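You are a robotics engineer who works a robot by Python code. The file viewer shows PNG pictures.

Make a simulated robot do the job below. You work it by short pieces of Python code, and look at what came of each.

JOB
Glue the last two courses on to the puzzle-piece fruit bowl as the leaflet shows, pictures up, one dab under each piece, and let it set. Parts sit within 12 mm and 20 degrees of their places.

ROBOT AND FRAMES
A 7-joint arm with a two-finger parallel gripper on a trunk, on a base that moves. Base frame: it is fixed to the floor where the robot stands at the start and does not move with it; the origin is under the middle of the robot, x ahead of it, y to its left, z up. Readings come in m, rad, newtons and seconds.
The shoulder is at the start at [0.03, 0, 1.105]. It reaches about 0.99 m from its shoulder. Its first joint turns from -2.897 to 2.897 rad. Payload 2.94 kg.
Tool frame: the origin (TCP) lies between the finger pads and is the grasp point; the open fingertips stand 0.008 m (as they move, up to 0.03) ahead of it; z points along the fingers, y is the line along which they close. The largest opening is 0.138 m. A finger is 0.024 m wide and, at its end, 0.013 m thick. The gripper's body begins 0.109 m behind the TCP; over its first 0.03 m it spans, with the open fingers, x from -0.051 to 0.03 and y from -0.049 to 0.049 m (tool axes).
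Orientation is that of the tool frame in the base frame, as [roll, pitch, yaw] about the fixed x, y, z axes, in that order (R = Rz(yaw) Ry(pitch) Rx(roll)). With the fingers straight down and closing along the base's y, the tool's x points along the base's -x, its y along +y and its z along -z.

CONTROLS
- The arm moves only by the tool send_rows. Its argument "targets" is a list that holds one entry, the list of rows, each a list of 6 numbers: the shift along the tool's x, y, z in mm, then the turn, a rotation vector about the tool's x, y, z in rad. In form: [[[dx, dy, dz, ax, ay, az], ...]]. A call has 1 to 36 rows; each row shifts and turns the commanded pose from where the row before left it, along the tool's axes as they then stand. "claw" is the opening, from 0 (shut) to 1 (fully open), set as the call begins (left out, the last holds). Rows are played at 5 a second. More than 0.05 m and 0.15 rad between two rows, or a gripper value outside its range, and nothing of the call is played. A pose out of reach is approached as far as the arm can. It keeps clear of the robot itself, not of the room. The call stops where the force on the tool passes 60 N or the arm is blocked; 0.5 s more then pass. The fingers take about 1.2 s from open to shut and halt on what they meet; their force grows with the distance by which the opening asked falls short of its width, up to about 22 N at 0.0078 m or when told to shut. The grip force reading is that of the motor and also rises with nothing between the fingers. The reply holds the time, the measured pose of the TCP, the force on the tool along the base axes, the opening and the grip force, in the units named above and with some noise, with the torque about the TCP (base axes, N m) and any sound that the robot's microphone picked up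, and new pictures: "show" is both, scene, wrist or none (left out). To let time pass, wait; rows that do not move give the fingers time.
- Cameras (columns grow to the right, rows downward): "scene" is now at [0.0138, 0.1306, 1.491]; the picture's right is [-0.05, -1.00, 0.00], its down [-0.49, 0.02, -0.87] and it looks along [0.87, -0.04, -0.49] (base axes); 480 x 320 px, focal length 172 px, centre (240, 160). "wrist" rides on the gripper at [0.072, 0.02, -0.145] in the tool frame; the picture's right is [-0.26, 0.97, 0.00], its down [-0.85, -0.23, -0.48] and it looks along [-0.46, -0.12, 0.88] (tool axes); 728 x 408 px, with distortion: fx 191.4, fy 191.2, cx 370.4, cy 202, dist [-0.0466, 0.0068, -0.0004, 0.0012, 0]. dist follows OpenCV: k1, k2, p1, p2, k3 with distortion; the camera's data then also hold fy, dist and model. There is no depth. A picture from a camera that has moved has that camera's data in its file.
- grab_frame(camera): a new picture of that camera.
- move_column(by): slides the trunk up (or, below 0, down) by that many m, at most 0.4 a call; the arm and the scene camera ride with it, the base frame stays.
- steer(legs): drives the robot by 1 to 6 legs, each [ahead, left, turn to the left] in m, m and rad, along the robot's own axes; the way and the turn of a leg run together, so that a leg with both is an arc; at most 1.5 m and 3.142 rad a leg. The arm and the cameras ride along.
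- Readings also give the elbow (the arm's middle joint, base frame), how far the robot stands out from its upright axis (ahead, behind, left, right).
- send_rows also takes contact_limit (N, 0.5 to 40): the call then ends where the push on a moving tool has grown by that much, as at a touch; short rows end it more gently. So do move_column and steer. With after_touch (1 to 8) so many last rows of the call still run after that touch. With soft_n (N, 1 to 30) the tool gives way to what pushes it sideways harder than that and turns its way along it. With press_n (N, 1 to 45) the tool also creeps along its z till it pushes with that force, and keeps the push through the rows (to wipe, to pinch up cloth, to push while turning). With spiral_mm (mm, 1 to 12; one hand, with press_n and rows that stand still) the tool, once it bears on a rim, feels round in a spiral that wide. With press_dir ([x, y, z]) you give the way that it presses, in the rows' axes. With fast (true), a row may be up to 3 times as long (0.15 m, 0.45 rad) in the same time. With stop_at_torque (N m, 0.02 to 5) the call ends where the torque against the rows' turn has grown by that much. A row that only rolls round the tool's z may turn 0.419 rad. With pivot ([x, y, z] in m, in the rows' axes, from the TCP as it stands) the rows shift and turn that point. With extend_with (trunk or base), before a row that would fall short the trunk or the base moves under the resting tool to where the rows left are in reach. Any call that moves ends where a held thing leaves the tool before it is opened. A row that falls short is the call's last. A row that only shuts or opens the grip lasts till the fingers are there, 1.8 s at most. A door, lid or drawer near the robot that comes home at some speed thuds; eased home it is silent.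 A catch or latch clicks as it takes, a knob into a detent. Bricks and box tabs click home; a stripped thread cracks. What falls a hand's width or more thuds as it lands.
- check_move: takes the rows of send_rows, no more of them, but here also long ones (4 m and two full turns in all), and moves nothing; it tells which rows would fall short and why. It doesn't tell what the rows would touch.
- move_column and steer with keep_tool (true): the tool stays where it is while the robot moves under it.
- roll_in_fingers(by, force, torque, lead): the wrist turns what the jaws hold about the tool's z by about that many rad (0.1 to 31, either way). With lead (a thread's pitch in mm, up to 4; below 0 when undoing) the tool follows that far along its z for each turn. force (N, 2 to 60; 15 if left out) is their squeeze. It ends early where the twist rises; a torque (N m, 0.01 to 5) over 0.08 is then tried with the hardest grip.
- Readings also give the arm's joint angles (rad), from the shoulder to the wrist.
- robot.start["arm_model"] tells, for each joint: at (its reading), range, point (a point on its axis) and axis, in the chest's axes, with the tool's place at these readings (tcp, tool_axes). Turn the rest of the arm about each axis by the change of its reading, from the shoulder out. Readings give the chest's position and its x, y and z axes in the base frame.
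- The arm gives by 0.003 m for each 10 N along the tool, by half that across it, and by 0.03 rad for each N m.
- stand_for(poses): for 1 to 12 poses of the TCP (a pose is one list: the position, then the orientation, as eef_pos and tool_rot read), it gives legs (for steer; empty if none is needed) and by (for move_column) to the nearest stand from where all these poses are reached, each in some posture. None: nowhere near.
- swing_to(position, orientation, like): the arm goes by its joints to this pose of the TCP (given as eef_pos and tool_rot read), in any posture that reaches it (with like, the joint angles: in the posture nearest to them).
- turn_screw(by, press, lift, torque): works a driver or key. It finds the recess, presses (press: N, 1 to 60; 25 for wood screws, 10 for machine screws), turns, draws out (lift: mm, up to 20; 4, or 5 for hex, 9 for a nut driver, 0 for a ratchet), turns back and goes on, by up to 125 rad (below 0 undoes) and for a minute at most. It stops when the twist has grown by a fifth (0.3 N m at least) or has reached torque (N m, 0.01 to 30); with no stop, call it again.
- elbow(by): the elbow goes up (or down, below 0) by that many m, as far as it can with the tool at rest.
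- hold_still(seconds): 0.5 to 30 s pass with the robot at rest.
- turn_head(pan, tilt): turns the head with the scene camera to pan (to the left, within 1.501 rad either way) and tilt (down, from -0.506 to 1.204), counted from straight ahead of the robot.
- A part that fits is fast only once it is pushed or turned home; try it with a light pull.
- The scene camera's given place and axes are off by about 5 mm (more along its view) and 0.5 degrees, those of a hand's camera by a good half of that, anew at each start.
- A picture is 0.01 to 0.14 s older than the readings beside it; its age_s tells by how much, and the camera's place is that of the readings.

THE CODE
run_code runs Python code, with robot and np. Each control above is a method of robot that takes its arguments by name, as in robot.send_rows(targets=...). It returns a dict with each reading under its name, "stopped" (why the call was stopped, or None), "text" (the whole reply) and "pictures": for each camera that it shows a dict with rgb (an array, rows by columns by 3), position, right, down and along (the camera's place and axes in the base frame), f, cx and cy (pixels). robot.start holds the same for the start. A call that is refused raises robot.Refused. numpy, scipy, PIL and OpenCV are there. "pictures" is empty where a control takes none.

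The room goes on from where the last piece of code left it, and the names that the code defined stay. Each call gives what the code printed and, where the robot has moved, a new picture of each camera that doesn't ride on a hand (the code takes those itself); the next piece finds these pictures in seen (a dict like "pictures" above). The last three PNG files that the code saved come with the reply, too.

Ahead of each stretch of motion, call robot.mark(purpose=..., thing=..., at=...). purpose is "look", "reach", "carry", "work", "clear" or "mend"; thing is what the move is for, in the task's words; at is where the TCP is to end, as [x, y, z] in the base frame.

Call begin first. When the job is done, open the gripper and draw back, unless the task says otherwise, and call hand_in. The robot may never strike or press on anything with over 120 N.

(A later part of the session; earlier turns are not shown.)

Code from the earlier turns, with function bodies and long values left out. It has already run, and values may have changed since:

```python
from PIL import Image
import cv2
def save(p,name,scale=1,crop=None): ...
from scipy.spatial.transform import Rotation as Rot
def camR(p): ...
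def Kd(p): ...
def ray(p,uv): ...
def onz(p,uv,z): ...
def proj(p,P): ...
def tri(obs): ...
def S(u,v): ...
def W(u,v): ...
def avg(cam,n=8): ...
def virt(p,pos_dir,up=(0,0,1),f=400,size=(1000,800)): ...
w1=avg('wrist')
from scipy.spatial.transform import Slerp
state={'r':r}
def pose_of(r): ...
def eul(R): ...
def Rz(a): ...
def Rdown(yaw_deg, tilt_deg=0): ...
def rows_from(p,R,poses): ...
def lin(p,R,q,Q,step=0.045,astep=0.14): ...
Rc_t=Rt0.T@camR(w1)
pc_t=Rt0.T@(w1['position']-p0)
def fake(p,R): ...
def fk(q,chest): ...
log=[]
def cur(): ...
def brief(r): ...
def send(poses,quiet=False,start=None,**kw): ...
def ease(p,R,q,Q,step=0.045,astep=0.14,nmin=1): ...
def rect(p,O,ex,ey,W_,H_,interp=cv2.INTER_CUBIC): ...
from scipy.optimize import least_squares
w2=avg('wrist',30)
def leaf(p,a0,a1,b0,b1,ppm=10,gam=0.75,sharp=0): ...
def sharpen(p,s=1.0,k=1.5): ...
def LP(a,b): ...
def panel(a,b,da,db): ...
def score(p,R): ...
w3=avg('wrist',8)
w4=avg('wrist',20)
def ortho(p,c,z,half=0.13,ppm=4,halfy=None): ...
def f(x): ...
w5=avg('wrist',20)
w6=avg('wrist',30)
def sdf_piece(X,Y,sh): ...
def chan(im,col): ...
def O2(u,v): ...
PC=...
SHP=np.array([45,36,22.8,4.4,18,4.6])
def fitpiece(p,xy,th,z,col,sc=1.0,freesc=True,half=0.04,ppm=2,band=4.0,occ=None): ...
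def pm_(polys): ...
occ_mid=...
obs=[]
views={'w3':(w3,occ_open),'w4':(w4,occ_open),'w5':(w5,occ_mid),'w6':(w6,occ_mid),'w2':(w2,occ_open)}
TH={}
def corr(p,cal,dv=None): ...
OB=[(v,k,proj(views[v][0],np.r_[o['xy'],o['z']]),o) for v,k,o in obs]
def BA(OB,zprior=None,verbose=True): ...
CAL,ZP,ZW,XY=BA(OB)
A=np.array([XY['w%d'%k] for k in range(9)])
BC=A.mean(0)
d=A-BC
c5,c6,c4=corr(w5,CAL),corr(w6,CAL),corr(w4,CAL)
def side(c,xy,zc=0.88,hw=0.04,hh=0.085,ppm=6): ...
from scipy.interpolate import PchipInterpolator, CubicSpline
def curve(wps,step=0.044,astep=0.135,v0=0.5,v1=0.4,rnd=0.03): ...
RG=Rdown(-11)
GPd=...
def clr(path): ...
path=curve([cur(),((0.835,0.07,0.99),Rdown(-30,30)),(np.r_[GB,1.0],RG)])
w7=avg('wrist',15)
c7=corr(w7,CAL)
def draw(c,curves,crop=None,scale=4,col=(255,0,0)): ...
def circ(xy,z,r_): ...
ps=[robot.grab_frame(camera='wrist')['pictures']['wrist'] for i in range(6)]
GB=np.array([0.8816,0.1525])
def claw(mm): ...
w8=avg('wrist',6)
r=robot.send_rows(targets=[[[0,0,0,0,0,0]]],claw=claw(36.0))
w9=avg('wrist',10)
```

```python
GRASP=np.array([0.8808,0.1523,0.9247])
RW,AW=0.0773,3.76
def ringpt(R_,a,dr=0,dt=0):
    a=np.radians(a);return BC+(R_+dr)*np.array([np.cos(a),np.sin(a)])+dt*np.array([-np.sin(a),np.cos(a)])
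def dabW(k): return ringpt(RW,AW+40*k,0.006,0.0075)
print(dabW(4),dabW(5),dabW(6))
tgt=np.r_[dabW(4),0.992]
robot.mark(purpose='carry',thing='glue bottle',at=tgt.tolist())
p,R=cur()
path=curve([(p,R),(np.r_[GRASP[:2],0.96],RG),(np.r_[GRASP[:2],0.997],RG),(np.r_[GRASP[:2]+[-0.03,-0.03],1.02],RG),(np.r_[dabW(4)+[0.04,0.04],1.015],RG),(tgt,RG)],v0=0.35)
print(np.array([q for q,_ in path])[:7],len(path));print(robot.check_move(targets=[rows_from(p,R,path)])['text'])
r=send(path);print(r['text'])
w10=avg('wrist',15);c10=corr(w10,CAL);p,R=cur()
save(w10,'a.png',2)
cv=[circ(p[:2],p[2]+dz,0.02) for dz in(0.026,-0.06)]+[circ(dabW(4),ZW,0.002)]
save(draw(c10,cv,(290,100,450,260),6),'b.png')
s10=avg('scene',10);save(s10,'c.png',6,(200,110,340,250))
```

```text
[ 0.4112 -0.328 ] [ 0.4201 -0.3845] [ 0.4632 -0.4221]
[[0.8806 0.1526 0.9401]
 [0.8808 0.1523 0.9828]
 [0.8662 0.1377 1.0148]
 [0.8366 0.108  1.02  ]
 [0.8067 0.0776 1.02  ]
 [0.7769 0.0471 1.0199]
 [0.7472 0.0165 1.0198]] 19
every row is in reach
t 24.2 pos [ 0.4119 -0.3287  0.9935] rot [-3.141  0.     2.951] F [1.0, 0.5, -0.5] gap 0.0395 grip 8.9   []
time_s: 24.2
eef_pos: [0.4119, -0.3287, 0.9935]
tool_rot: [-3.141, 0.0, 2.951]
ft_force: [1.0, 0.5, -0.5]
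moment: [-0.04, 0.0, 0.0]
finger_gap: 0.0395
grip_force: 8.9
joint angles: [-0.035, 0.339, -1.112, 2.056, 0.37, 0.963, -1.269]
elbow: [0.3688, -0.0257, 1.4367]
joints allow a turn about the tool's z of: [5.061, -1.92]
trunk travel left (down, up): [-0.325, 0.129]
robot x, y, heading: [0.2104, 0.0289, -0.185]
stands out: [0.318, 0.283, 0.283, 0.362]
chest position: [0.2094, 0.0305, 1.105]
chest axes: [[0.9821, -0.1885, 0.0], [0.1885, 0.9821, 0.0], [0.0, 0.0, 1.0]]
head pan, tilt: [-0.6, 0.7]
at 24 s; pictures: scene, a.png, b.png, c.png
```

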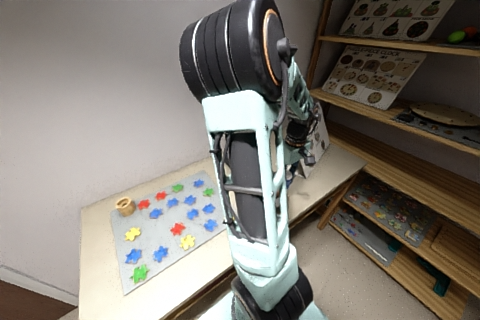

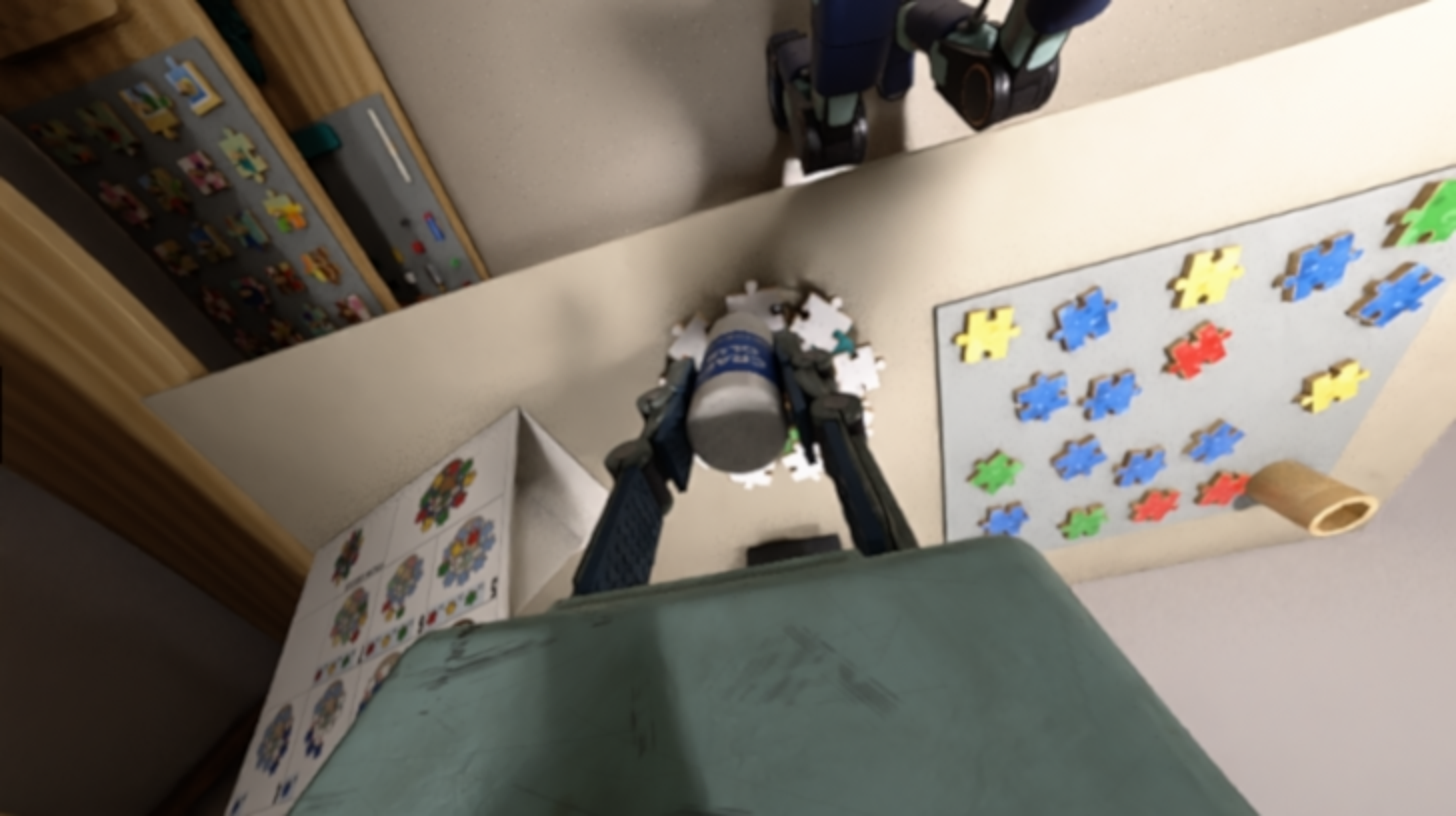

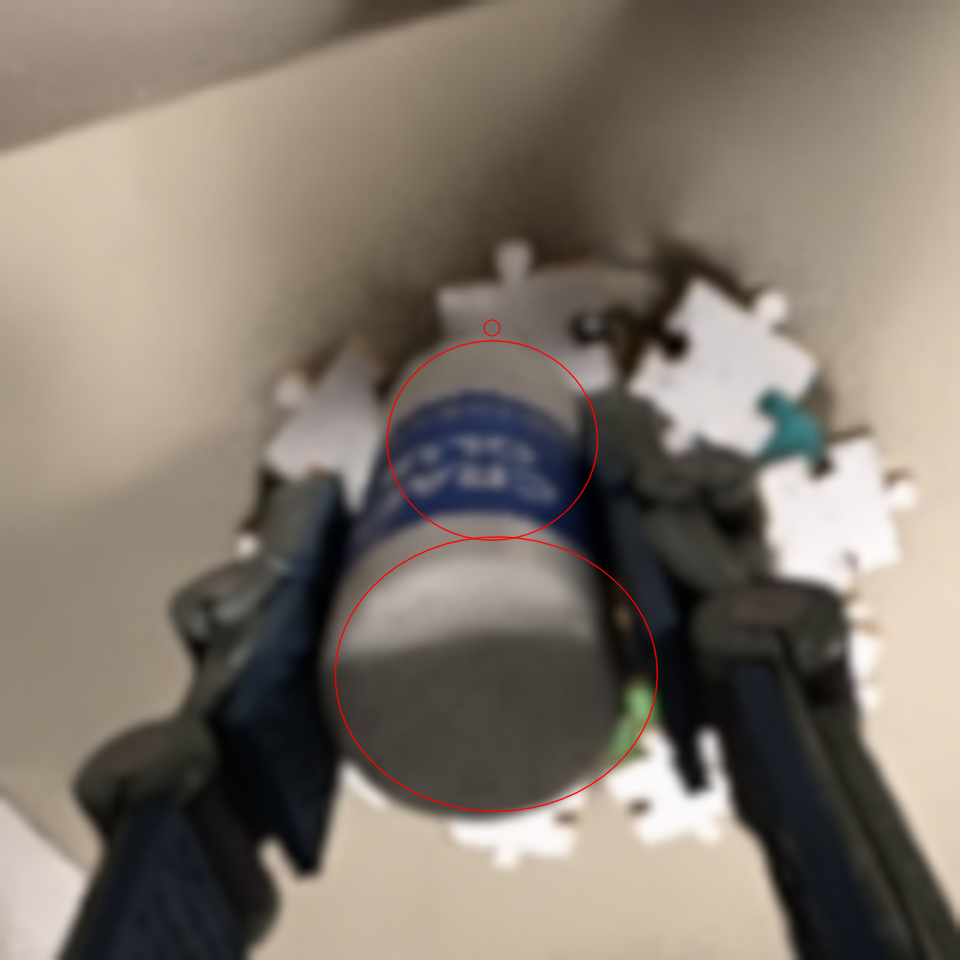

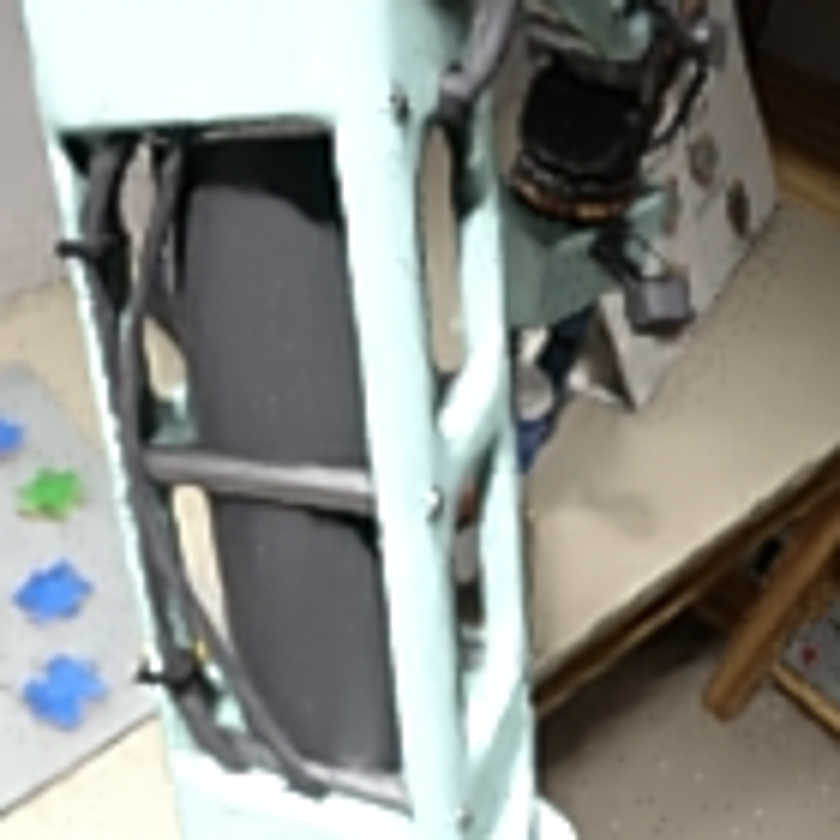

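```python
views.update({'w7':(w7,occ_mid),'w8':(w8,occ_mid),'w10':(w10,occ_mid)})
for k in XY:
    if k in PC: PC[k]=(PC[k][0],XY[k])
def addview(name,p,oc,keys=None,zs=None,pr=False):
    views[name]=(p,oc);c=corr(p,CAL)
    for k in (keys if keys is not None else list(PC)):
        col,xy=PC[k]
        o=fitpiece(c,xy,TH.get(k),ZP,col,occ=oc,sc=1.03)
        if o and o['vis']>0.9 and o['rms']<0.26 and abs(o['sc']-1.03)<0.06 and o['blur']<2.9:
            TH.setdefault(k,o['th']);OB.append((name,k,proj(c,np.r_[o['xy'],ZP]),o))
            if pr: print(name,k,((o['xy']-xy)*1000).round(1),np.degrees(o['th']).round(1),'sc %.3f bl %.1f rms %.2f'%(o['sc'],o['blur'],o['rms']))
for n_ in ('w7','w8','w10'): addview(n_,views[n_][0],occ_mid,pr=True)
g1=(255*(w7['rgb']/255.)**0.6).astype(np.uint8);g0=(255*(w4['rgb']/255.)**0.6).astype(np.uint8)
save(g1,'a.png',10,(305,150,435,260))
save(np.hstack([np.array(Image.fromarray(g0).crop(c_).resize((700,900),Image.BICUBIC)) for c_ in((245,195,315,285),(435,150,505,240))]),'b.png')
```

```text
w7 b2 [-3.  1.] 0.1 sc 1.049 bl 1.9 rms 0.22
w7 b3 [-2.7  1.6] 81.2 sc 1.044 bl 1.8 rms 0.17
w7 b4 [-2.4  1.2] 16.4 sc 1.028 bl 2.1 rms 0.17
w7 b5 [-2.7  1.3] 71.8 sc 1.034 bl 2.1 rms 0.14
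w7 r1 [-2.8  2.3] 111.2 sc 1.045 bl 1.8 rms 0.11
w7 r2 [-2.6  2.2] 60.6 sc 1.020 bl 2.4 rms 0.15
w7 r3 [-2.5  2.6] 63.3 sc 1.034 bl 2.4 rms 0.14
w7 g1 [-2.7  1.5] 34.1 sc 1.043 bl 2.5 rms 0.15
w7 g2 [-2.6  1.8] 78.9 sc 1.014 bl 2.5 rms 0.16
w7 b7 [-11.5   2.5] 78.1 sc 1.033 bl 2.6 rms 0.17
w8 b3 [-1.5 -0.8] 81.2 sc 1.047 bl 1.4 rms 0.22
w8 b4 [-1.1 -1.2] 16.5 sc 1.047 bl 1.8 rms 0.22
w8 b5 [-1.4 -0.9] 71.8 sc 1.042 bl 1.8 rms 0.15
w8 r3 [-0.8  0.1] 63.1 sc 1.040 bl 2.1 rms 0.13
w8 g1 [-1.3 -0.9] 34.2 sc 1.044 bl 2.1 rms 0.17
w8 g2 [-1.1 -0.6] 79.3 sc 1.035 bl 2.2 rms 0.14
w10 b1 [-0.5  0.7] 98.5 sc 1.027 bl 2.6 rms 0.18
w10 b2 [-0.9  0.3] -0.3 sc 1.008 bl 2.6 rms 0.19
w10 b3 [-1.   0.5] 80.8 sc 0.992 bl 2.9 rms 0.21
w10 r1 [-1.5  0. ] 110.8 sc 1.033 bl 2.5 rms 0.17
w10 y1 [-1.5  0.3] 72.7 sc 1.034 bl 2.4 rms 0.16
w10 y2 [-1.   0.6] 77.3 sc 1.006 bl 2.8 rms 0.21
w10 y3 [-1.4 -0.5] 101.3 sc 1.028 bl 2.7 rms 0.20
w10 b8 [-1.1  0.1] 91.1 sc 1.041 bl 2.4 rms 0.22
w10 b9 [-1.  0.] 41.2 sc 1.024 bl 2.3 rms 0.21
at 24 s; pictures: a.png, b.png
```

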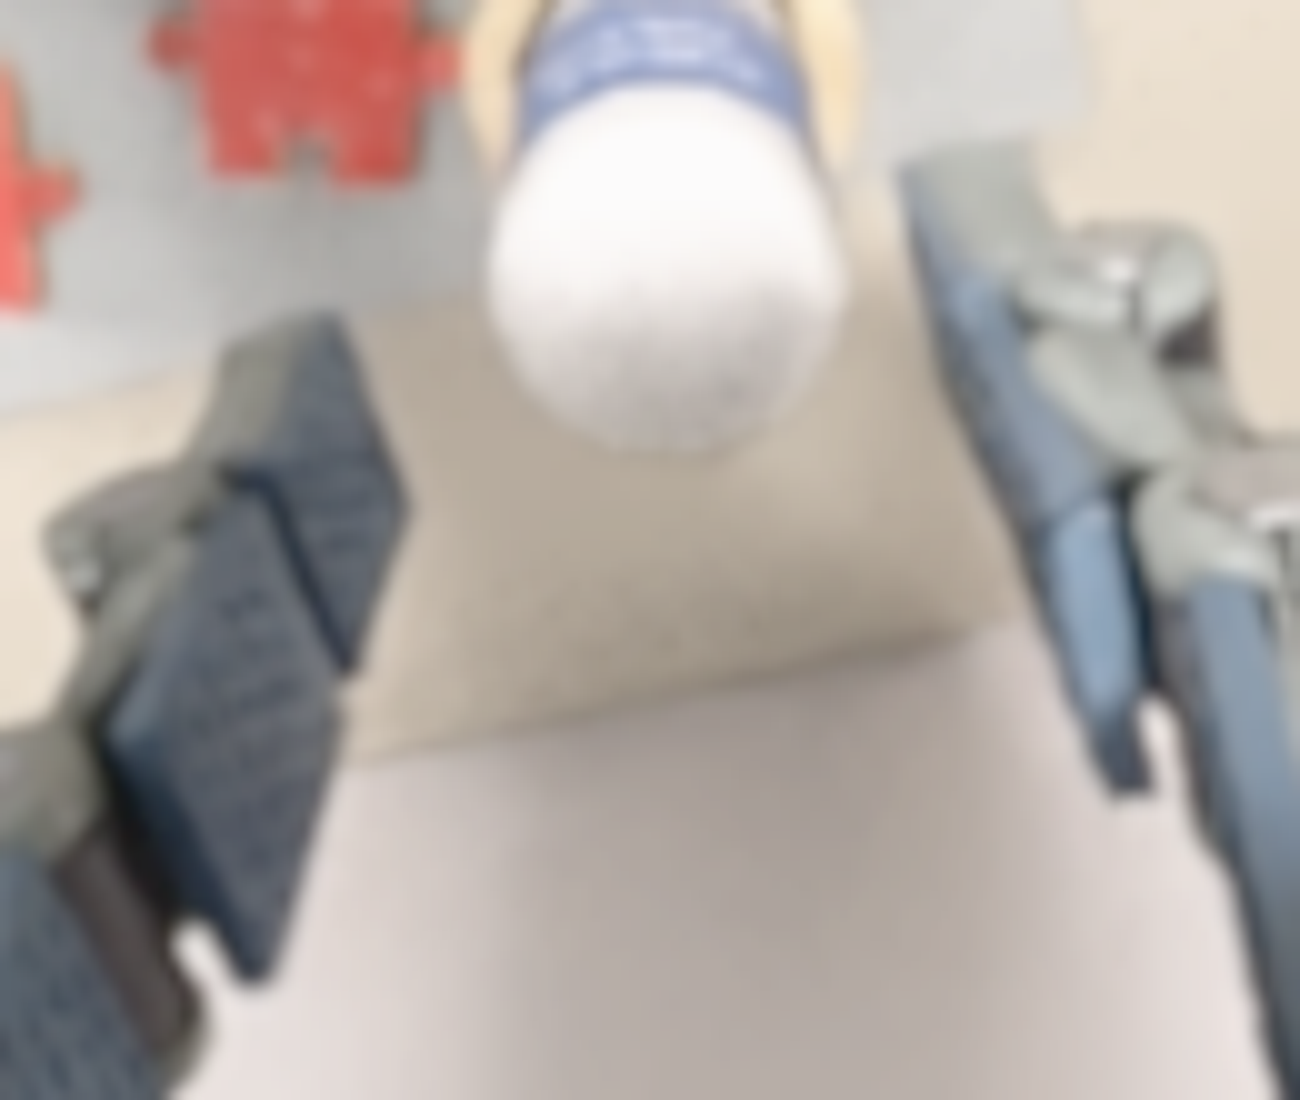

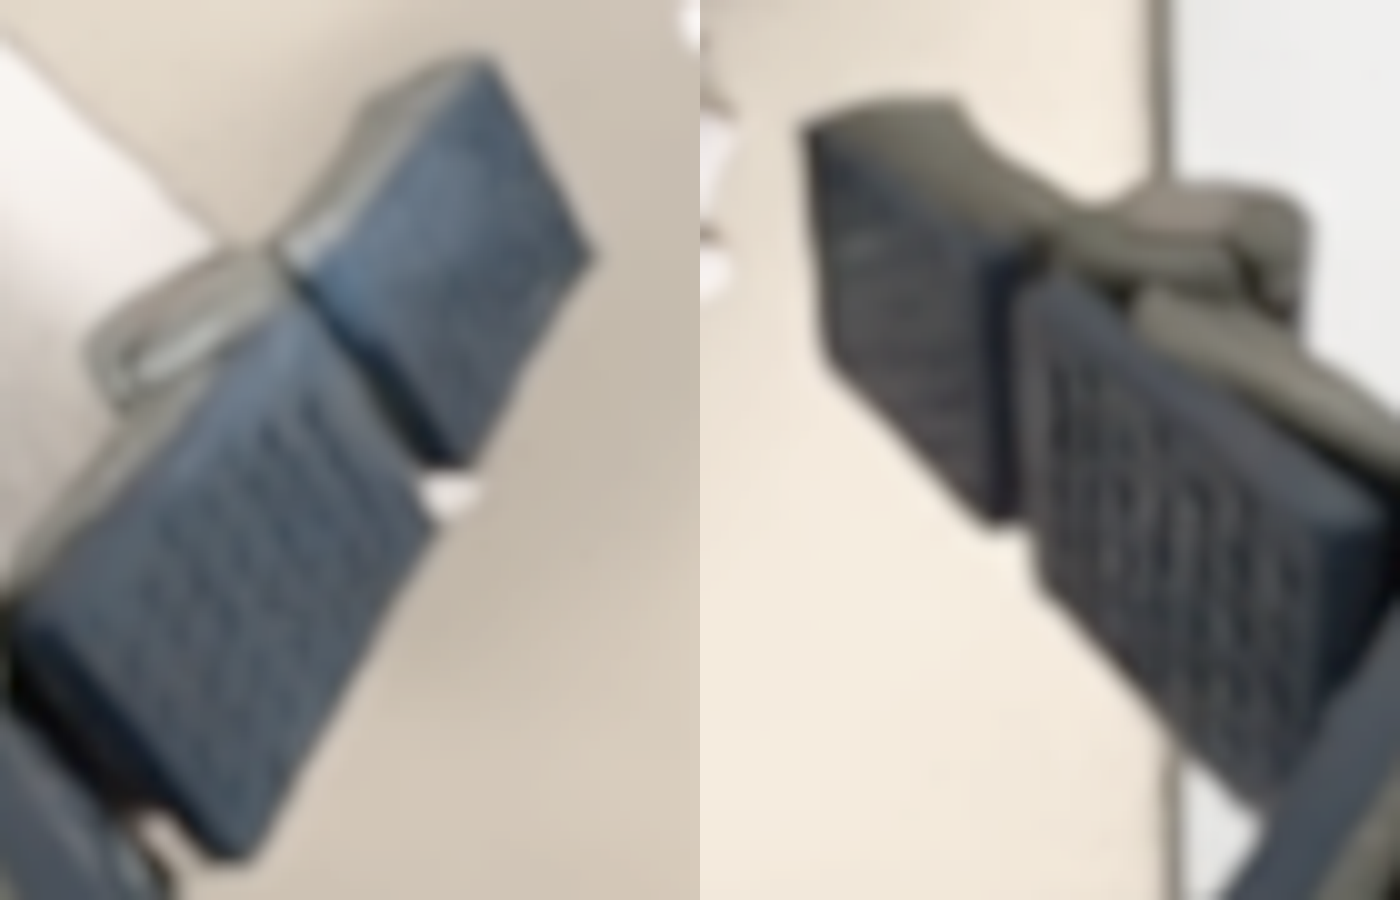

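```python
addview('w9',w9,occ_mid,pr=True)
for k in ('b4','b5','r3','g2'):
    a=[uv for v,kk,uv,_ in OB if v=='w8' and kk==k][0];b=[uv for v,kk,uv,_ in OB if v=='w9' and kk==k][0]
    X=np.r_[XY[k],ZP];print(k,'seen shift',b-a,'by readings',proj(w9,X)-proj(w8,X))
# mount as given, from each reading
for w,rr in ((w7,log[-3]),(w8,log[-2]),(w10,log[-1]),(w6,log[-4])):
    p,R=pose_of(rr);print(R.T@(w['position']-p),Rot.from_matrix(Rc_t.T@R.T@camR(w)).as_rotvec())
ct=corr(fake(np.zeros(3),np.eye(3)),CAL)
def px(u,v,x0,y0): return (x0+u/10-.5,y0+v/10-.5)
FO=[(px(338,310,305,150),0.012,-0.0278,0),(px(412,505,305,150),-0.012,-0.0278,0),(px(897,165,305,150),0.012,0.0278,0),
(px(487,48,245,195),0.012,-0.06915,1),(px(600,258,245,195),-0.012,-0.06915,1),(px(98,122,435,150),0.012,0.06915,1),(px(122,362,435,150),-0.012,0.06915,1)]
for uv,x,y,i in FO: print(onz(ct,uv,[0.028,0.008][i]),x,y)
```

```text
w9 b3 [-0.9  1.8] 81.0 sc 1.042 bl 1.5 rms 0.23
w9 b4 [-1.   1.4] 16.2 sc 1.042 bl 1.8 rms 0.22
w9 b5 [-1.5  1.1] 71.8 sc 1.043 bl 1.7 rms 0.16
w9 r3 [-1.3  1.8] 63.1 sc 1.037 bl 2.1 rms 0.12
w9 g1 [-1.3  2.3] 34.1 sc 1.033 bl 2.0 rms 0.16
w9 g2 [-1.5  1.7] 79.4 sc 1.032 bl 2.1 rms 0.14
w9 b7 [-10.5   2.8] 77.8 sc 1.048 bl 2.7 rms 0.18
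b4 seen shift [-1.4518 -0.0282] by readings [-2.7688  0.7942]
b5 seen shift [-1.12    0.0636] by readings [-2.1446  0.8018]
r3 seen shift [-0.9839 -0.0098] by readings [-1.6743  0.7413]
g2 seen shift [-1.0413  0.0041] by readings [-1.8318  0.8087]
[ 0.0739  0.0198 -0.1443] [ 0.0032  0.0004 -0.0017]
[ 0.0718  0.0184 -0.1451] [ 0.0027 -0.0019  0.0004]
[ 0.0715  0.0185 -0.1452] [0.0039 0.0005 0.    ]
[ 0.0734  0.018  -0.1451] [ 0.0028  0.0039 -0.0003]
[ 0.0146 -0.031   0.028 ] 0.012 -0.0278
[-0.0078 -0.031   0.028 ] -0.012 -0.0278
[0.0145 0.0248 0.028 ] 0.012 0.0278
[ 0.0152 -0.0718  0.008 ] 0.012 -0.06915
[-0.0089 -0.0715  0.008 ] -0.012 -0.06915
[0.0142 0.065  0.008 ] 0.012 0.06915
[-0.0083  0.0651  0.008 ] -0.012 0.06915
at 24 s; pictures: none, as the robot has not moved
```

```python
pairs=[(w7,log[-3]),(w8,log[-2]),(w10,log[-1]),(w6,log[-4]),(w5,log[-5]),(w2,log[0]),(w3,log[1]),(w1,robot.start)]
def remount():
    global pc_t,Rc_t
    pc_t=np.mean([pose_of(rr)[1].T@(w['position']-pose_of(rr)[0]) for w,rr in pairs],0)
    Rc_t=Rot.from_matrix([pose_of(rr)[1].T@camR(w) for w,rr in pairs]).mean().as_matrix()
remount();print(pc_t,Rc_t.T)
def BA(OB,zprior=None,verbose=True):
    keys=sorted({k for _,k,_,_ in OB});vs=sorted({v for v,_,_,_ in OB});nk=len(keys)
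    x0=np.r_[np.zeros(6),0.813,0.849,0.028,np.concatenate([[o['xy'] for _,kk,_,o in OB if kk==k][0] for k in keys]),np.zeros(6*len(vs))]
    c0=fake(np.zeros(3),np.eye(3))
    sel={v:([keys.index(k) for vv,k,uv,_ in OB if vv==v],np.array([uv for vv,k,uv,_ in OB if vv==v])) for v in vs}
    isw=np.array([k[0]=='w' for k in keys])
    def f(x):
        cal=x[:6];out=[cal[:3]/0.003,cal[3:]/0.005];P=np.c_[x[9:9+2*nk].reshape(-1,2),np.where(isw,x[7],x[6])];dv=x[9+2*nk:].reshape(-1,6)
        ct=corr(c0,cal);out.append(((proj(ct,[[a,b,[x[8],0.008][i]] for _,a,b,i in FO])-np.array([q[0] for q in FO]))/0.8).ravel())
        if zprior: out.append([(x[6+i]-z)/s for i,(z,s) in zprior.items()])
        for i,v in enumerate(vs):
            c=corr(views[v][0],cal,dv[i]);old=v in('w2','w3')
            out+=[dv[i,:3]/(np.array([.003,.003,.0009]) if old else .0009),dv[i,3:]/(np.array([.002,.002,.004]) if old else .002)]
            out.append(((proj(c,P[sel[v][0]])-sel[v][1])/0.25).ravel())
        return np.concatenate(out)
    s=least_squares(f,x0,loss='soft_l1',x_scale=0.001);x=s.x;sd=np.sqrt(np.diag(np.linalg.inv(s.jac.T@s.jac)))
    if verbose:
        print('cal',x[:6],'sd',sd[:6]);print('z',x[6:9],sd[6:9],'rms',np.sqrt(np.mean(s.fun**2)))
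    global DV;DV=dict(zip(vs,x[9+2*nk:].reshape(-1,6)))
    return x[:6],x[6],x[7],dict(zip(keys,x[9:9+2*nk].reshape(-1,2)))
CAL,ZP,ZW,XY=BA(OB)
for v in DV:print(v,DV[v])
A=np.array([XY['w%d'%k] for k in range(9)]);BC=A.mean(0);d=A-BC
RW=np.linalg.norm(d,axis=1).mean();AW=((np.degrees(np.arctan2(d[:,1],d[:,0]))-40*np.arange(9))%360).mean();print(BC,RW,AW)
for k in PC: PC[k]=(PC[k][0],XY[k])
print({k:(v.round(4).tolist(),round(np.degrees(TH[k]),1)) for k,v in XY.items() if k[0]!='w'})
ct=corr(fake(np.zeros(3),np.eye(3)),CAL);ct['rgb']=(255*(w10['rgb']/255.)**0.6).astype(np.uint8)
save(draw(ct,[circ((0,0),z,0.02) for z in(-0.025,0.06)]+[circ((0,0),0.115,0.002)],(320,130,420,250),8),'a.png')
```

```text
[ 0.0726  0.0183 -0.1446] [[-0.261   0.9653 -0.    ]
 [-0.8491 -0.2296 -0.4756]
 [-0.4592 -0.1241  0.8796]]
cal [ 0.0026  0.0012 -0.004  -0.0023  0.0011  0.0017] sd [0.0004 0.0005 0.0008 0.0015 0.0013 0.0014]
z [0.8153 0.8523 0.0279] [0.0008 0.0009 0.0017] rms 0.5724130450615164
w10 [ 0.0002 -0.0005  0.      0.0002 -0.0011  0.0002]
w2 [ 0.0009  0.0002 -0.0002 -0.     -0.0001 -0.0006]
w3 [ 0.0001 -0.0002  0.0002  0.0009 -0.0005  0.0012]
w4 [ 0.0002  0.     -0.0003  0.0007  0.0002 -0.0002]
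w5 [-0.0002  0.0012  0.001   0.0002  0.0049 -0.0012]
w6 [-0.0005  0.0007 -0.0004 -0.0003  0.0004 -0.0004]
w7 [ 0.0005 -0.0015 -0.0002 -0.0003 -0.0017 -0.0001]
w8 [-0.0002  0.0003 -0.0004  0.0002 -0.0001 -0.0008]
w9 [-0.0001 -0.0004  0.0006 -0.0011  0.0006  0.0008]
[ 0.495  -0.3409] 0.07713126208600206 3.8560762505311974
{'b1': ([0.5656, -0.0575], np.float64(99.1)), 'b2': ([0.6332, -0.1008], np.float64(-0.5)), 'b3': ([0.6633, -0.0351], np.float64(81.5)), 'b4': ([0.7333, -0.0693], np.float64(16.9)), 'b5': ([0.7804, -0.0032], np.float64(71.9)), 'b6': ([0.7821, 0.0753], np.float64(40.1)), 'b7': ([0.7924, -0.158], np.float64(78.1)), 'b8': ([0.6084, 0.1407], np.float64(91.3)), 'b9': ([0.6693, 0.211], np.float64(41.2)), 'g1': ([0.7102, -0.1579], np.float64(34.1)), 'g2': ([0.8438, -0.0668], np.float64(78.3)), 'g3': ([0.5979, 0.218], np.float64(69.6)), 'r1': ([0.6489, 0.0458], np.float64(111.1)), 'r2': ([0.8656, 0.0929], np.float64(60.5)), 'r3': ([0.8562, 0.0163], np.float64(63.0)), 'y1': ([0.5405, -0.1416], np.float64(73.3)), 'y2': ([0.5734, 0.0475], np.float64(77.4)), 'y3': ([0.7575, 0.1822], np.float64(101.5))}
at 24 s; pictures: a.png
```

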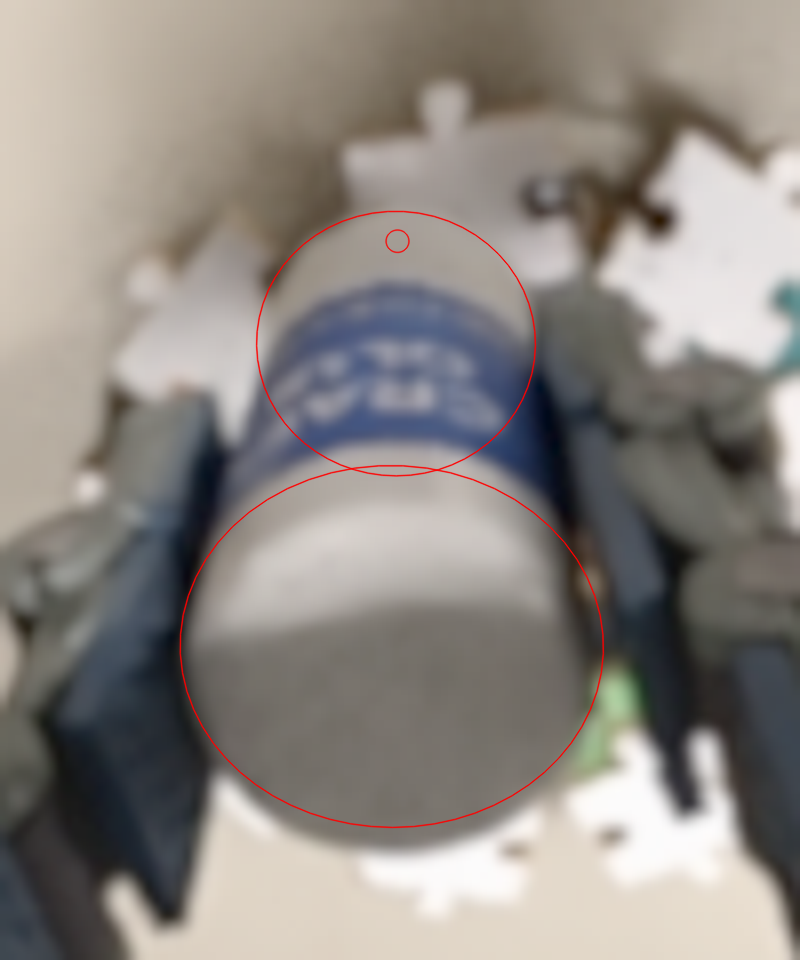

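```python
est={'p':np.array([0.4116,-0.3283,0.9928]),'R':RG.copy()}
def cur(): return est['p'].copy(),est['R'].copy()
def send(poses,quiet=False,gain=0.3,**kw):
    p,R=cur();rows=rows_from(p,R,poses)
    r=robot.send_rows(targets=[rows],**kw);state['r']=r;log.append(r)
    pm,Rm=pose_of(r);q,Q=np.array(poses[-1][0],float),poses[-1][1]
    err=pm-q;w=Rot.from_matrix(Q.T@Rm).as_rotvec()
    if r['stopped'] or np.linalg.norm(err)>0.005: est['p']=pm;est['R']=Q@Rot.from_rotvec(w*(gain if np.linalg.norm(w)<0.015 else 1)).as_matrix()
    else: est['p']=q+gain*err;est['R']=Q@Rot.from_rotvec(w*gain).as_matrix()
    if not quiet: brief(r);print('   err mm',(err*1000).round(1),'rot',w.round(3))
    return r
def vert(xy,zs,R): return [(np.r_[xy,z],R) for z in zs]
d4=dabW(4);print(d4)
robot.mark(purpose='work',thing='dab of glue',at=[*d4,0.96])
r=send(vert(d4,[0.98,0.971],RG))
r=send(vert(d4,list(0.971-0.0008*np.arange(1,33))+[0.971-0.0256+0.004,0.971-0.0256+0.012],RG),contact_limit=2.0,after_touch=2);print(r['text'])
w11=avg('wrist',10);save(w11,'a.png',6,(290,100,450,260))
```

```text
[ 0.4131 -0.325 ]
t 25.0 pos [ 0.4131 -0.3256  0.9706] rot [-3.14  -0.002  2.95 ] F [0.0, -0.6, -1.2] gap 0.0395 grip 8.0   []
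   err mm [ 0.  -0.6 -0.4] rot [ 0.002  0.002 -0.   ]
t 30.4 pos [ 0.4153 -0.3266  0.9679] rot [-3.14  -0.002  2.95 ] F [0.7, 0.1, -1.7] gap 0.0395 grip 9.2   []
   err mm [ 2.2 -1.6 10.5] rot [ 0.002  0.002 -0.   ]
time_s: 30.4
eef_pos: [0.4153, -0.3266, 0.9679]
tool_rot: [-3.14, -0.002, 2.95]
ft_force: [0.7, 0.1, -1.7]
moment: [-0.05, -0.04, -0.02]
finger_gap: 0.0395
grip_force: 9.2
joint angles: [0.007, 0.374, -1.056, 2.096, 0.415, 0.899, -1.299]
elbow: [0.3804, -0.0336, 1.4312]
joints allow a turn about the tool's z of: [5.061, -1.92]
a touch in row 20; it went on from row 33
trunk travel left (down, up): [-0.325, 0.129]
robot x, y, heading: [0.2104, 0.0289, -0.185]
stands out: [0.319, 0.283, 0.283, 0.358]
chest position: [0.2095, 0.0305, 1.1049]
chest axes: [[0.9821, -0.1886, -0.0001], [0.1886, 0.9821, 0.0], [0.0001, 0.0, 1.0]]
head pan, tilt: [-0.599, 0.7]
at 30 s; pictures: scene, a.png
```

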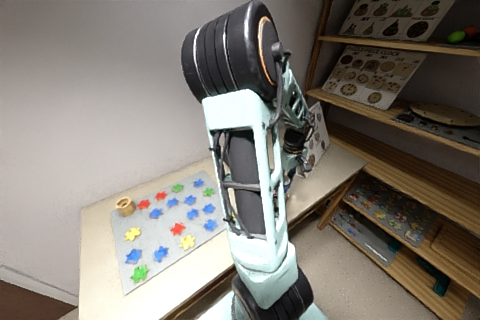

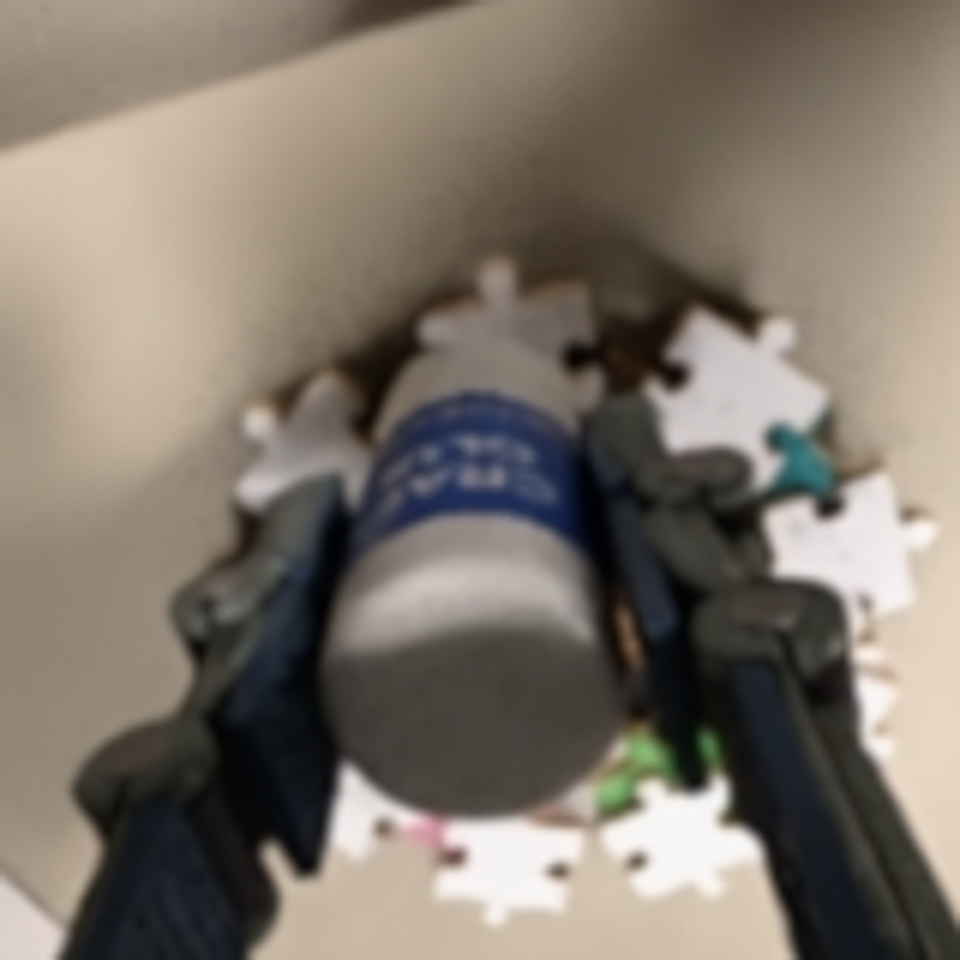

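```python
d5=dabW(5)
robot.mark(purpose='work',thing='dab of glue',at=[*d5,0.956])
r=send(curve([cur(),(np.r_[d5,0.968],RG)]))
w12=avg('wrist',20);c12=corr(w12,CAL)
def mark_pts(im,c,pts,half,ppm):
    im=im.copy()
    for q in pts: cv2.circle(im,(int((c[1]+half-q[1])*1000*ppm),int((c[0]+half-q[0])*1000*ppm)),int(6*ppm),(255,0,0),1,cv2.LINE_AA)
    return im
def stretch(im,lo=2,hi=99.5):
    a,b=np.percentile(im,[lo,hi]);return np.clip((im-a)/(b-a)*255,0,255).astype(np.uint8)
save(w12,'a.png',6,(290,100,450,260))
save(np.hstack([mark_pts(stretch(ortho(c,d4,ZW,0.04,8)),d4,[d4],0.04,8) for c in (corr(w10,CAL),c12)]),'b.png')
```

```text
t 31.4 pos [ 0.4214 -0.3808  0.9679] rot [-3.141 -0.002  2.95 ] F [-0.1, -0.2, -0.4] gap 0.0395 grip 8.8   []
   err mm [-0.6  0.6 -0.1] rot [ 0.001  0.002 -0.   ]
at 31 s; pictures: scene, a.png, b.png
```

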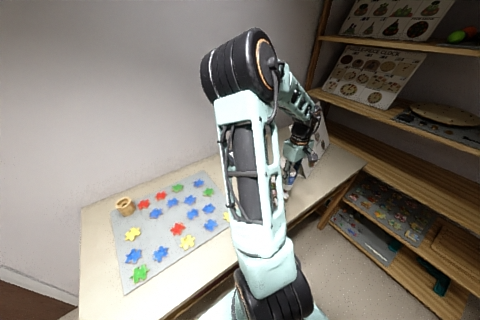

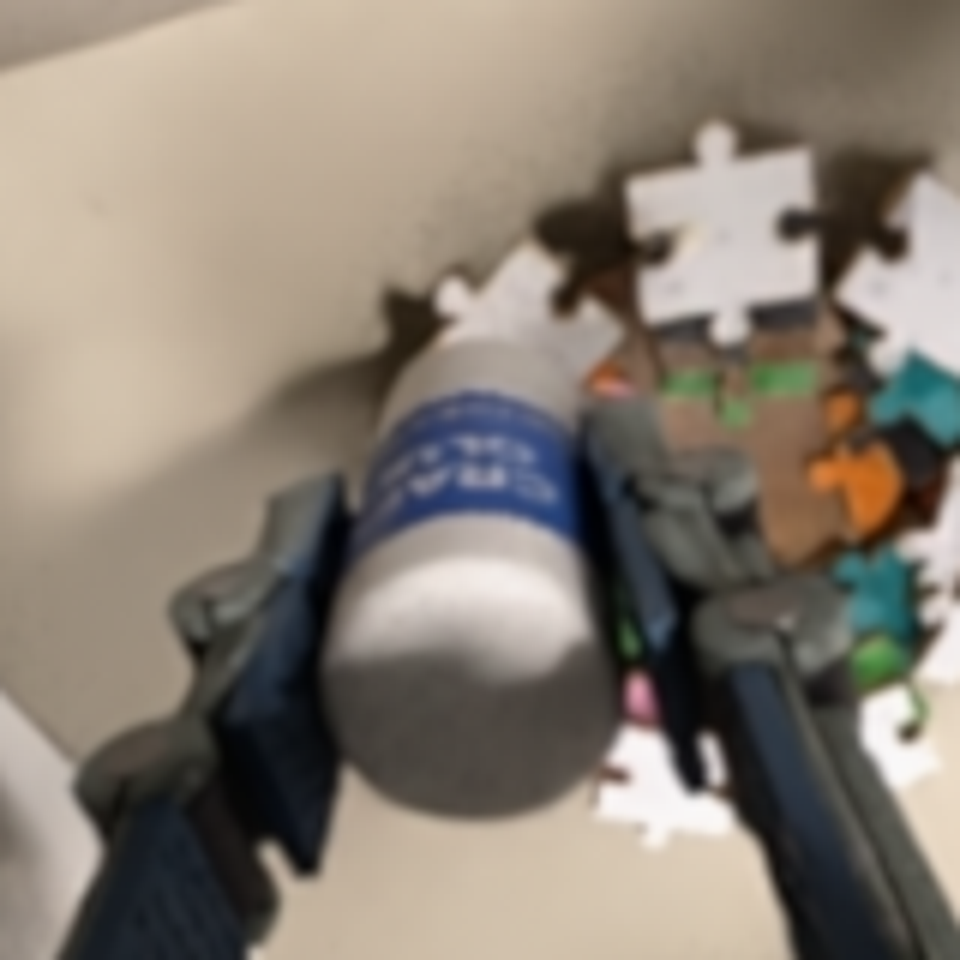

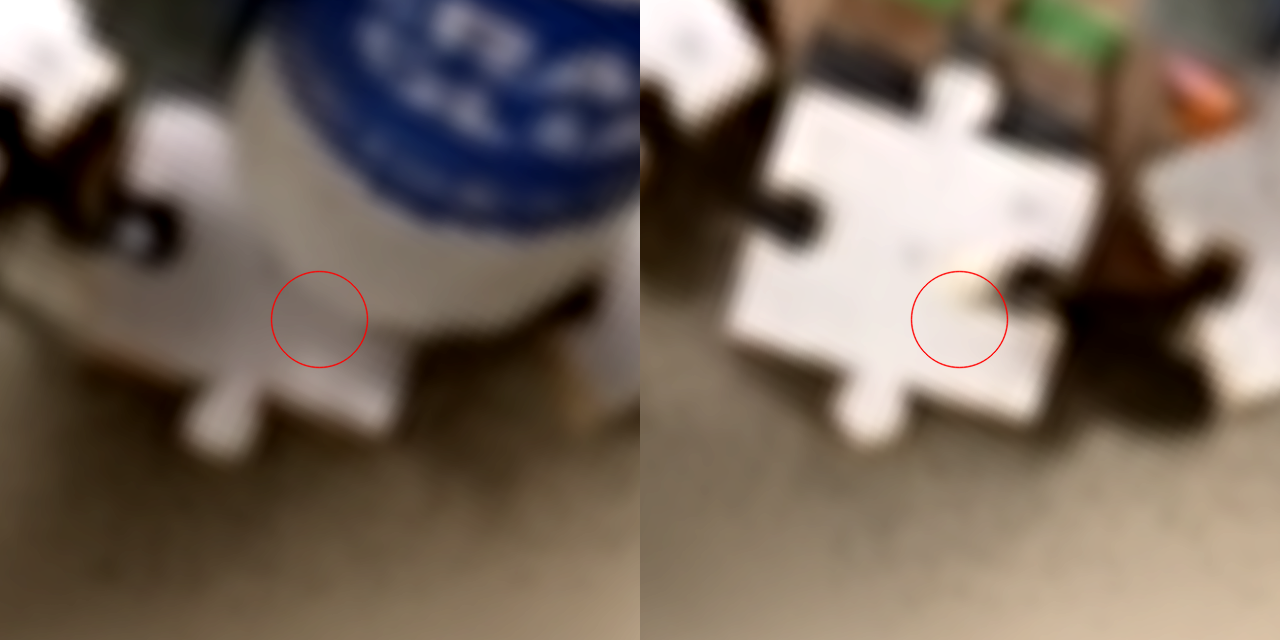

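```python
def yellowness(c,xy,z,half=0.04,ppm=8):
    a=ortho(c,xy,z,half,ppm).astype(float);y=((a[...,0]+a[...,1])/2-a[...,2])/(a.mean(-1)+1)
    return a,y
TIPOFF=np.array([0.0025,-0.0003]);TIPL=0.956-ZW
def dab(xy,zs,nxt=None,R=None):
    """from a hover above xy: touch, lift and go on to above nxt"""
    R=RG if R is None else R
    zc=zs+TIPL;q=np.array(xy)-TIPOFF;p,_=cur()
    robot.mark(purpose='work',thing='dab of glue',at=[*q,zc])
    down=[];z=p[2]
    n=max(1,int(np.ceil((p[2]-(zc+0.003))/0.005)))
    for t in np.arange(1,n+1)/n: down.append((np.r_[p[:2]+(q-p[:2])*min(1,t*2),p[2]+(zc+0.003-p[2])*t],R))
    down+=vert(q,zc+0.003-0.0008*np.arange(1,10),R);zb=down[-1][0][2]
    if nxt is None: aft=[(np.r_[q,zb+0.005],R),(np.r_[q,zb+0.02],R)]
    else:
        n_=np.array(nxt)-TIPOFF;aft=[(np.r_[q,zb+0.007],R),(np.r_[q+(n_-q)*0.35,zb+0.013],R),(np.r_[q+(n_-q)*0.8,zb+0.013],R),(np.r_[n_,zb+0.012],R)]
    r=send(down+aft,contact_limit=2.0,after_touch=len(aft),quiet=True)
    touch=[l for l in r['text'].split('\n') if 'touch' in l or 'sound' in l or 'heard' in l]
    print('t',r['time_s'],'pos',r['eef_pos'],'first slow row',n+1,touch,'stop z %.4f (expected %.4f)'%(r['eef_pos'][2]-(aft[-1][0][2]-zb),zc),r['stopped'],r['finger_gap'])
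    return r
d6=dabW(6)
r=dab(d5,ZW,d6)
w13=avg('wrist',15);c13=corr(w13,CAL)
r=dab(d6,ZW)
w14=avg('wrist',15);c14=corr(w14,CAL)
cm=(d4+d5)/2
out=[]
for c in (c13,c14):
    a,y=yellowness(c,cm,ZW,0.06,5);out.append(np.vstack([mark_pts(stretch(a),cm,[d4,d5],0.06,5),mark_pts(np.repeat(np.clip((y+0.05)/0.2*255,0,255).astype(np.uint8)[...,None],3,2),cm,[d4,d5],0.06,5)]))
save(np.hstack(out),'b.png')
```

```text
t 34.9 pos [0.4623, -0.4173, 0.9674] first slow row 3 ['a touch in row 8; it went on from row 12'] stop z 0.9554 (expected 0.9560) None 0.0395
t 38.5 pos [0.4619, -0.4194, 0.9723] first slow row 3 ['a touch in row 12; it went on from row 13'] stop z 0.9523 (expected 0.9560) None 0.0395
at 38 s; pictures: scene, b.png
```

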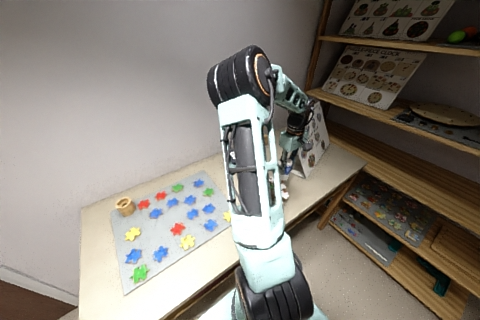

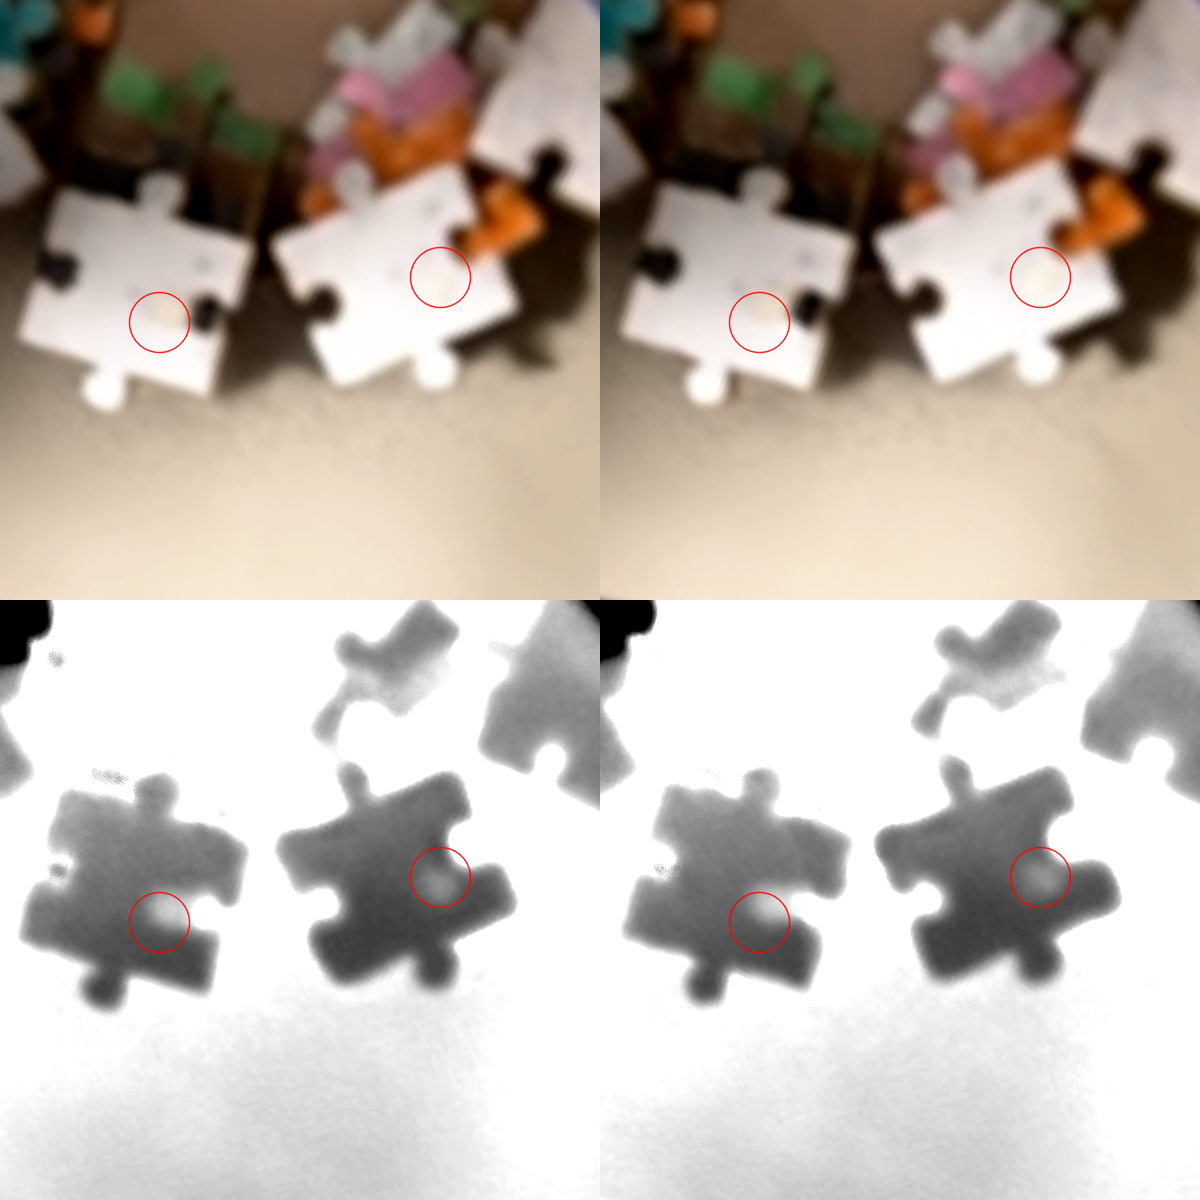

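```python
robot.mark(purpose='carry',thing='glue bottle (back to its holder)',at=[0.883,0.155,0.925])
r=send(curve([cur(),((0.515,-0.352,0.99),RG)],v1=0.6))
w15=avg('wrist',15);c15=corr(w15,CAL)
cm=np.array([0.46,-0.36]);a,y=yellowness(c15,cm,ZW,0.1,4)
def outline(xy,th,z,sc=1.0):
    W_,L_,tc,tr,s_,sr=SHP*sc;pts=[]
    a0=np.arcsin(.62)
    def arc(cx,cy,r_,a,b): t=np.linspace(a,b,12);return list(zip(cx+r_*np.cos(t),cy+r_*np.sin(t)))
    half=[(L_/2,-W_/2),(L_/2,-.62*tr)]+arc(tc,0,tr,-np.pi+a0,np.pi-a0)+[(L_/2,.62*tr),(L_/2,W_/2),(.62*sr,W_/2)]+arc(0,s_,sr,np.pi/2-a0,-1.5*np.pi+a0)+[(-.62*sr,W_/2)]
    P=np.array(half+[(-x,-y) for x,y in half]+half[:1])/1000@Rz(th)[:2,:2].T+xy
    return np.c_[P,np.full(len(P),z)]
def over(im,c,half,ppm,curves,col=(255,0,0),halfy=None):
    im=np.ascontiguousarray(im).copy();hy=halfy or half
    for P in curves: cv2.polylines(im,[(np.c_[(c[1]+hy-P[:,1])*1000*ppm-.5,(c[0]+half-P[:,0])*1000*ppm-.5]*16).astype(np.int32)],False,col,1,cv2.LINE_AA,4)
    return im
WO=[outline(ringpt(RW,AW+40*k),np.radians(AW+40*k),ZW,0.89) for k in range(9)]
def gray(y): return np.repeat(np.clip((y+0.05)/0.2*255,0,255).astype(np.uint8)[...,None],3,2)
save(np.hstack([over(stretch(a),cm,0.1,4,WO),mark_pts(gray(y),cm,[d4,d5,d6],0.1,4)]),'a.png')
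HB=np.array([0.883,0.1555])
save(np.hstack([over(ortho(corr(w,CAL,DV.get(n_)),HB,0.870,0.05,5),HB,0.05,5,[circ(HB,0,0.03),circ(HB,0,0.022)]) for n_,w in (('w7',w7),('w9',w9),('w10',w10))]),'b.png')
```

```text
t 39.5 pos [ 0.513  -0.3506  0.9889] rot [-3.141 -0.002  2.946] F [1.1, 1.0, -2.0] gap 0.0395 grip 8.4   []
   err mm [-2.   1.4 -1.1] rot [0.001 0.002 0.004]
at 39 s; pictures: scene, a.png, b.png
```

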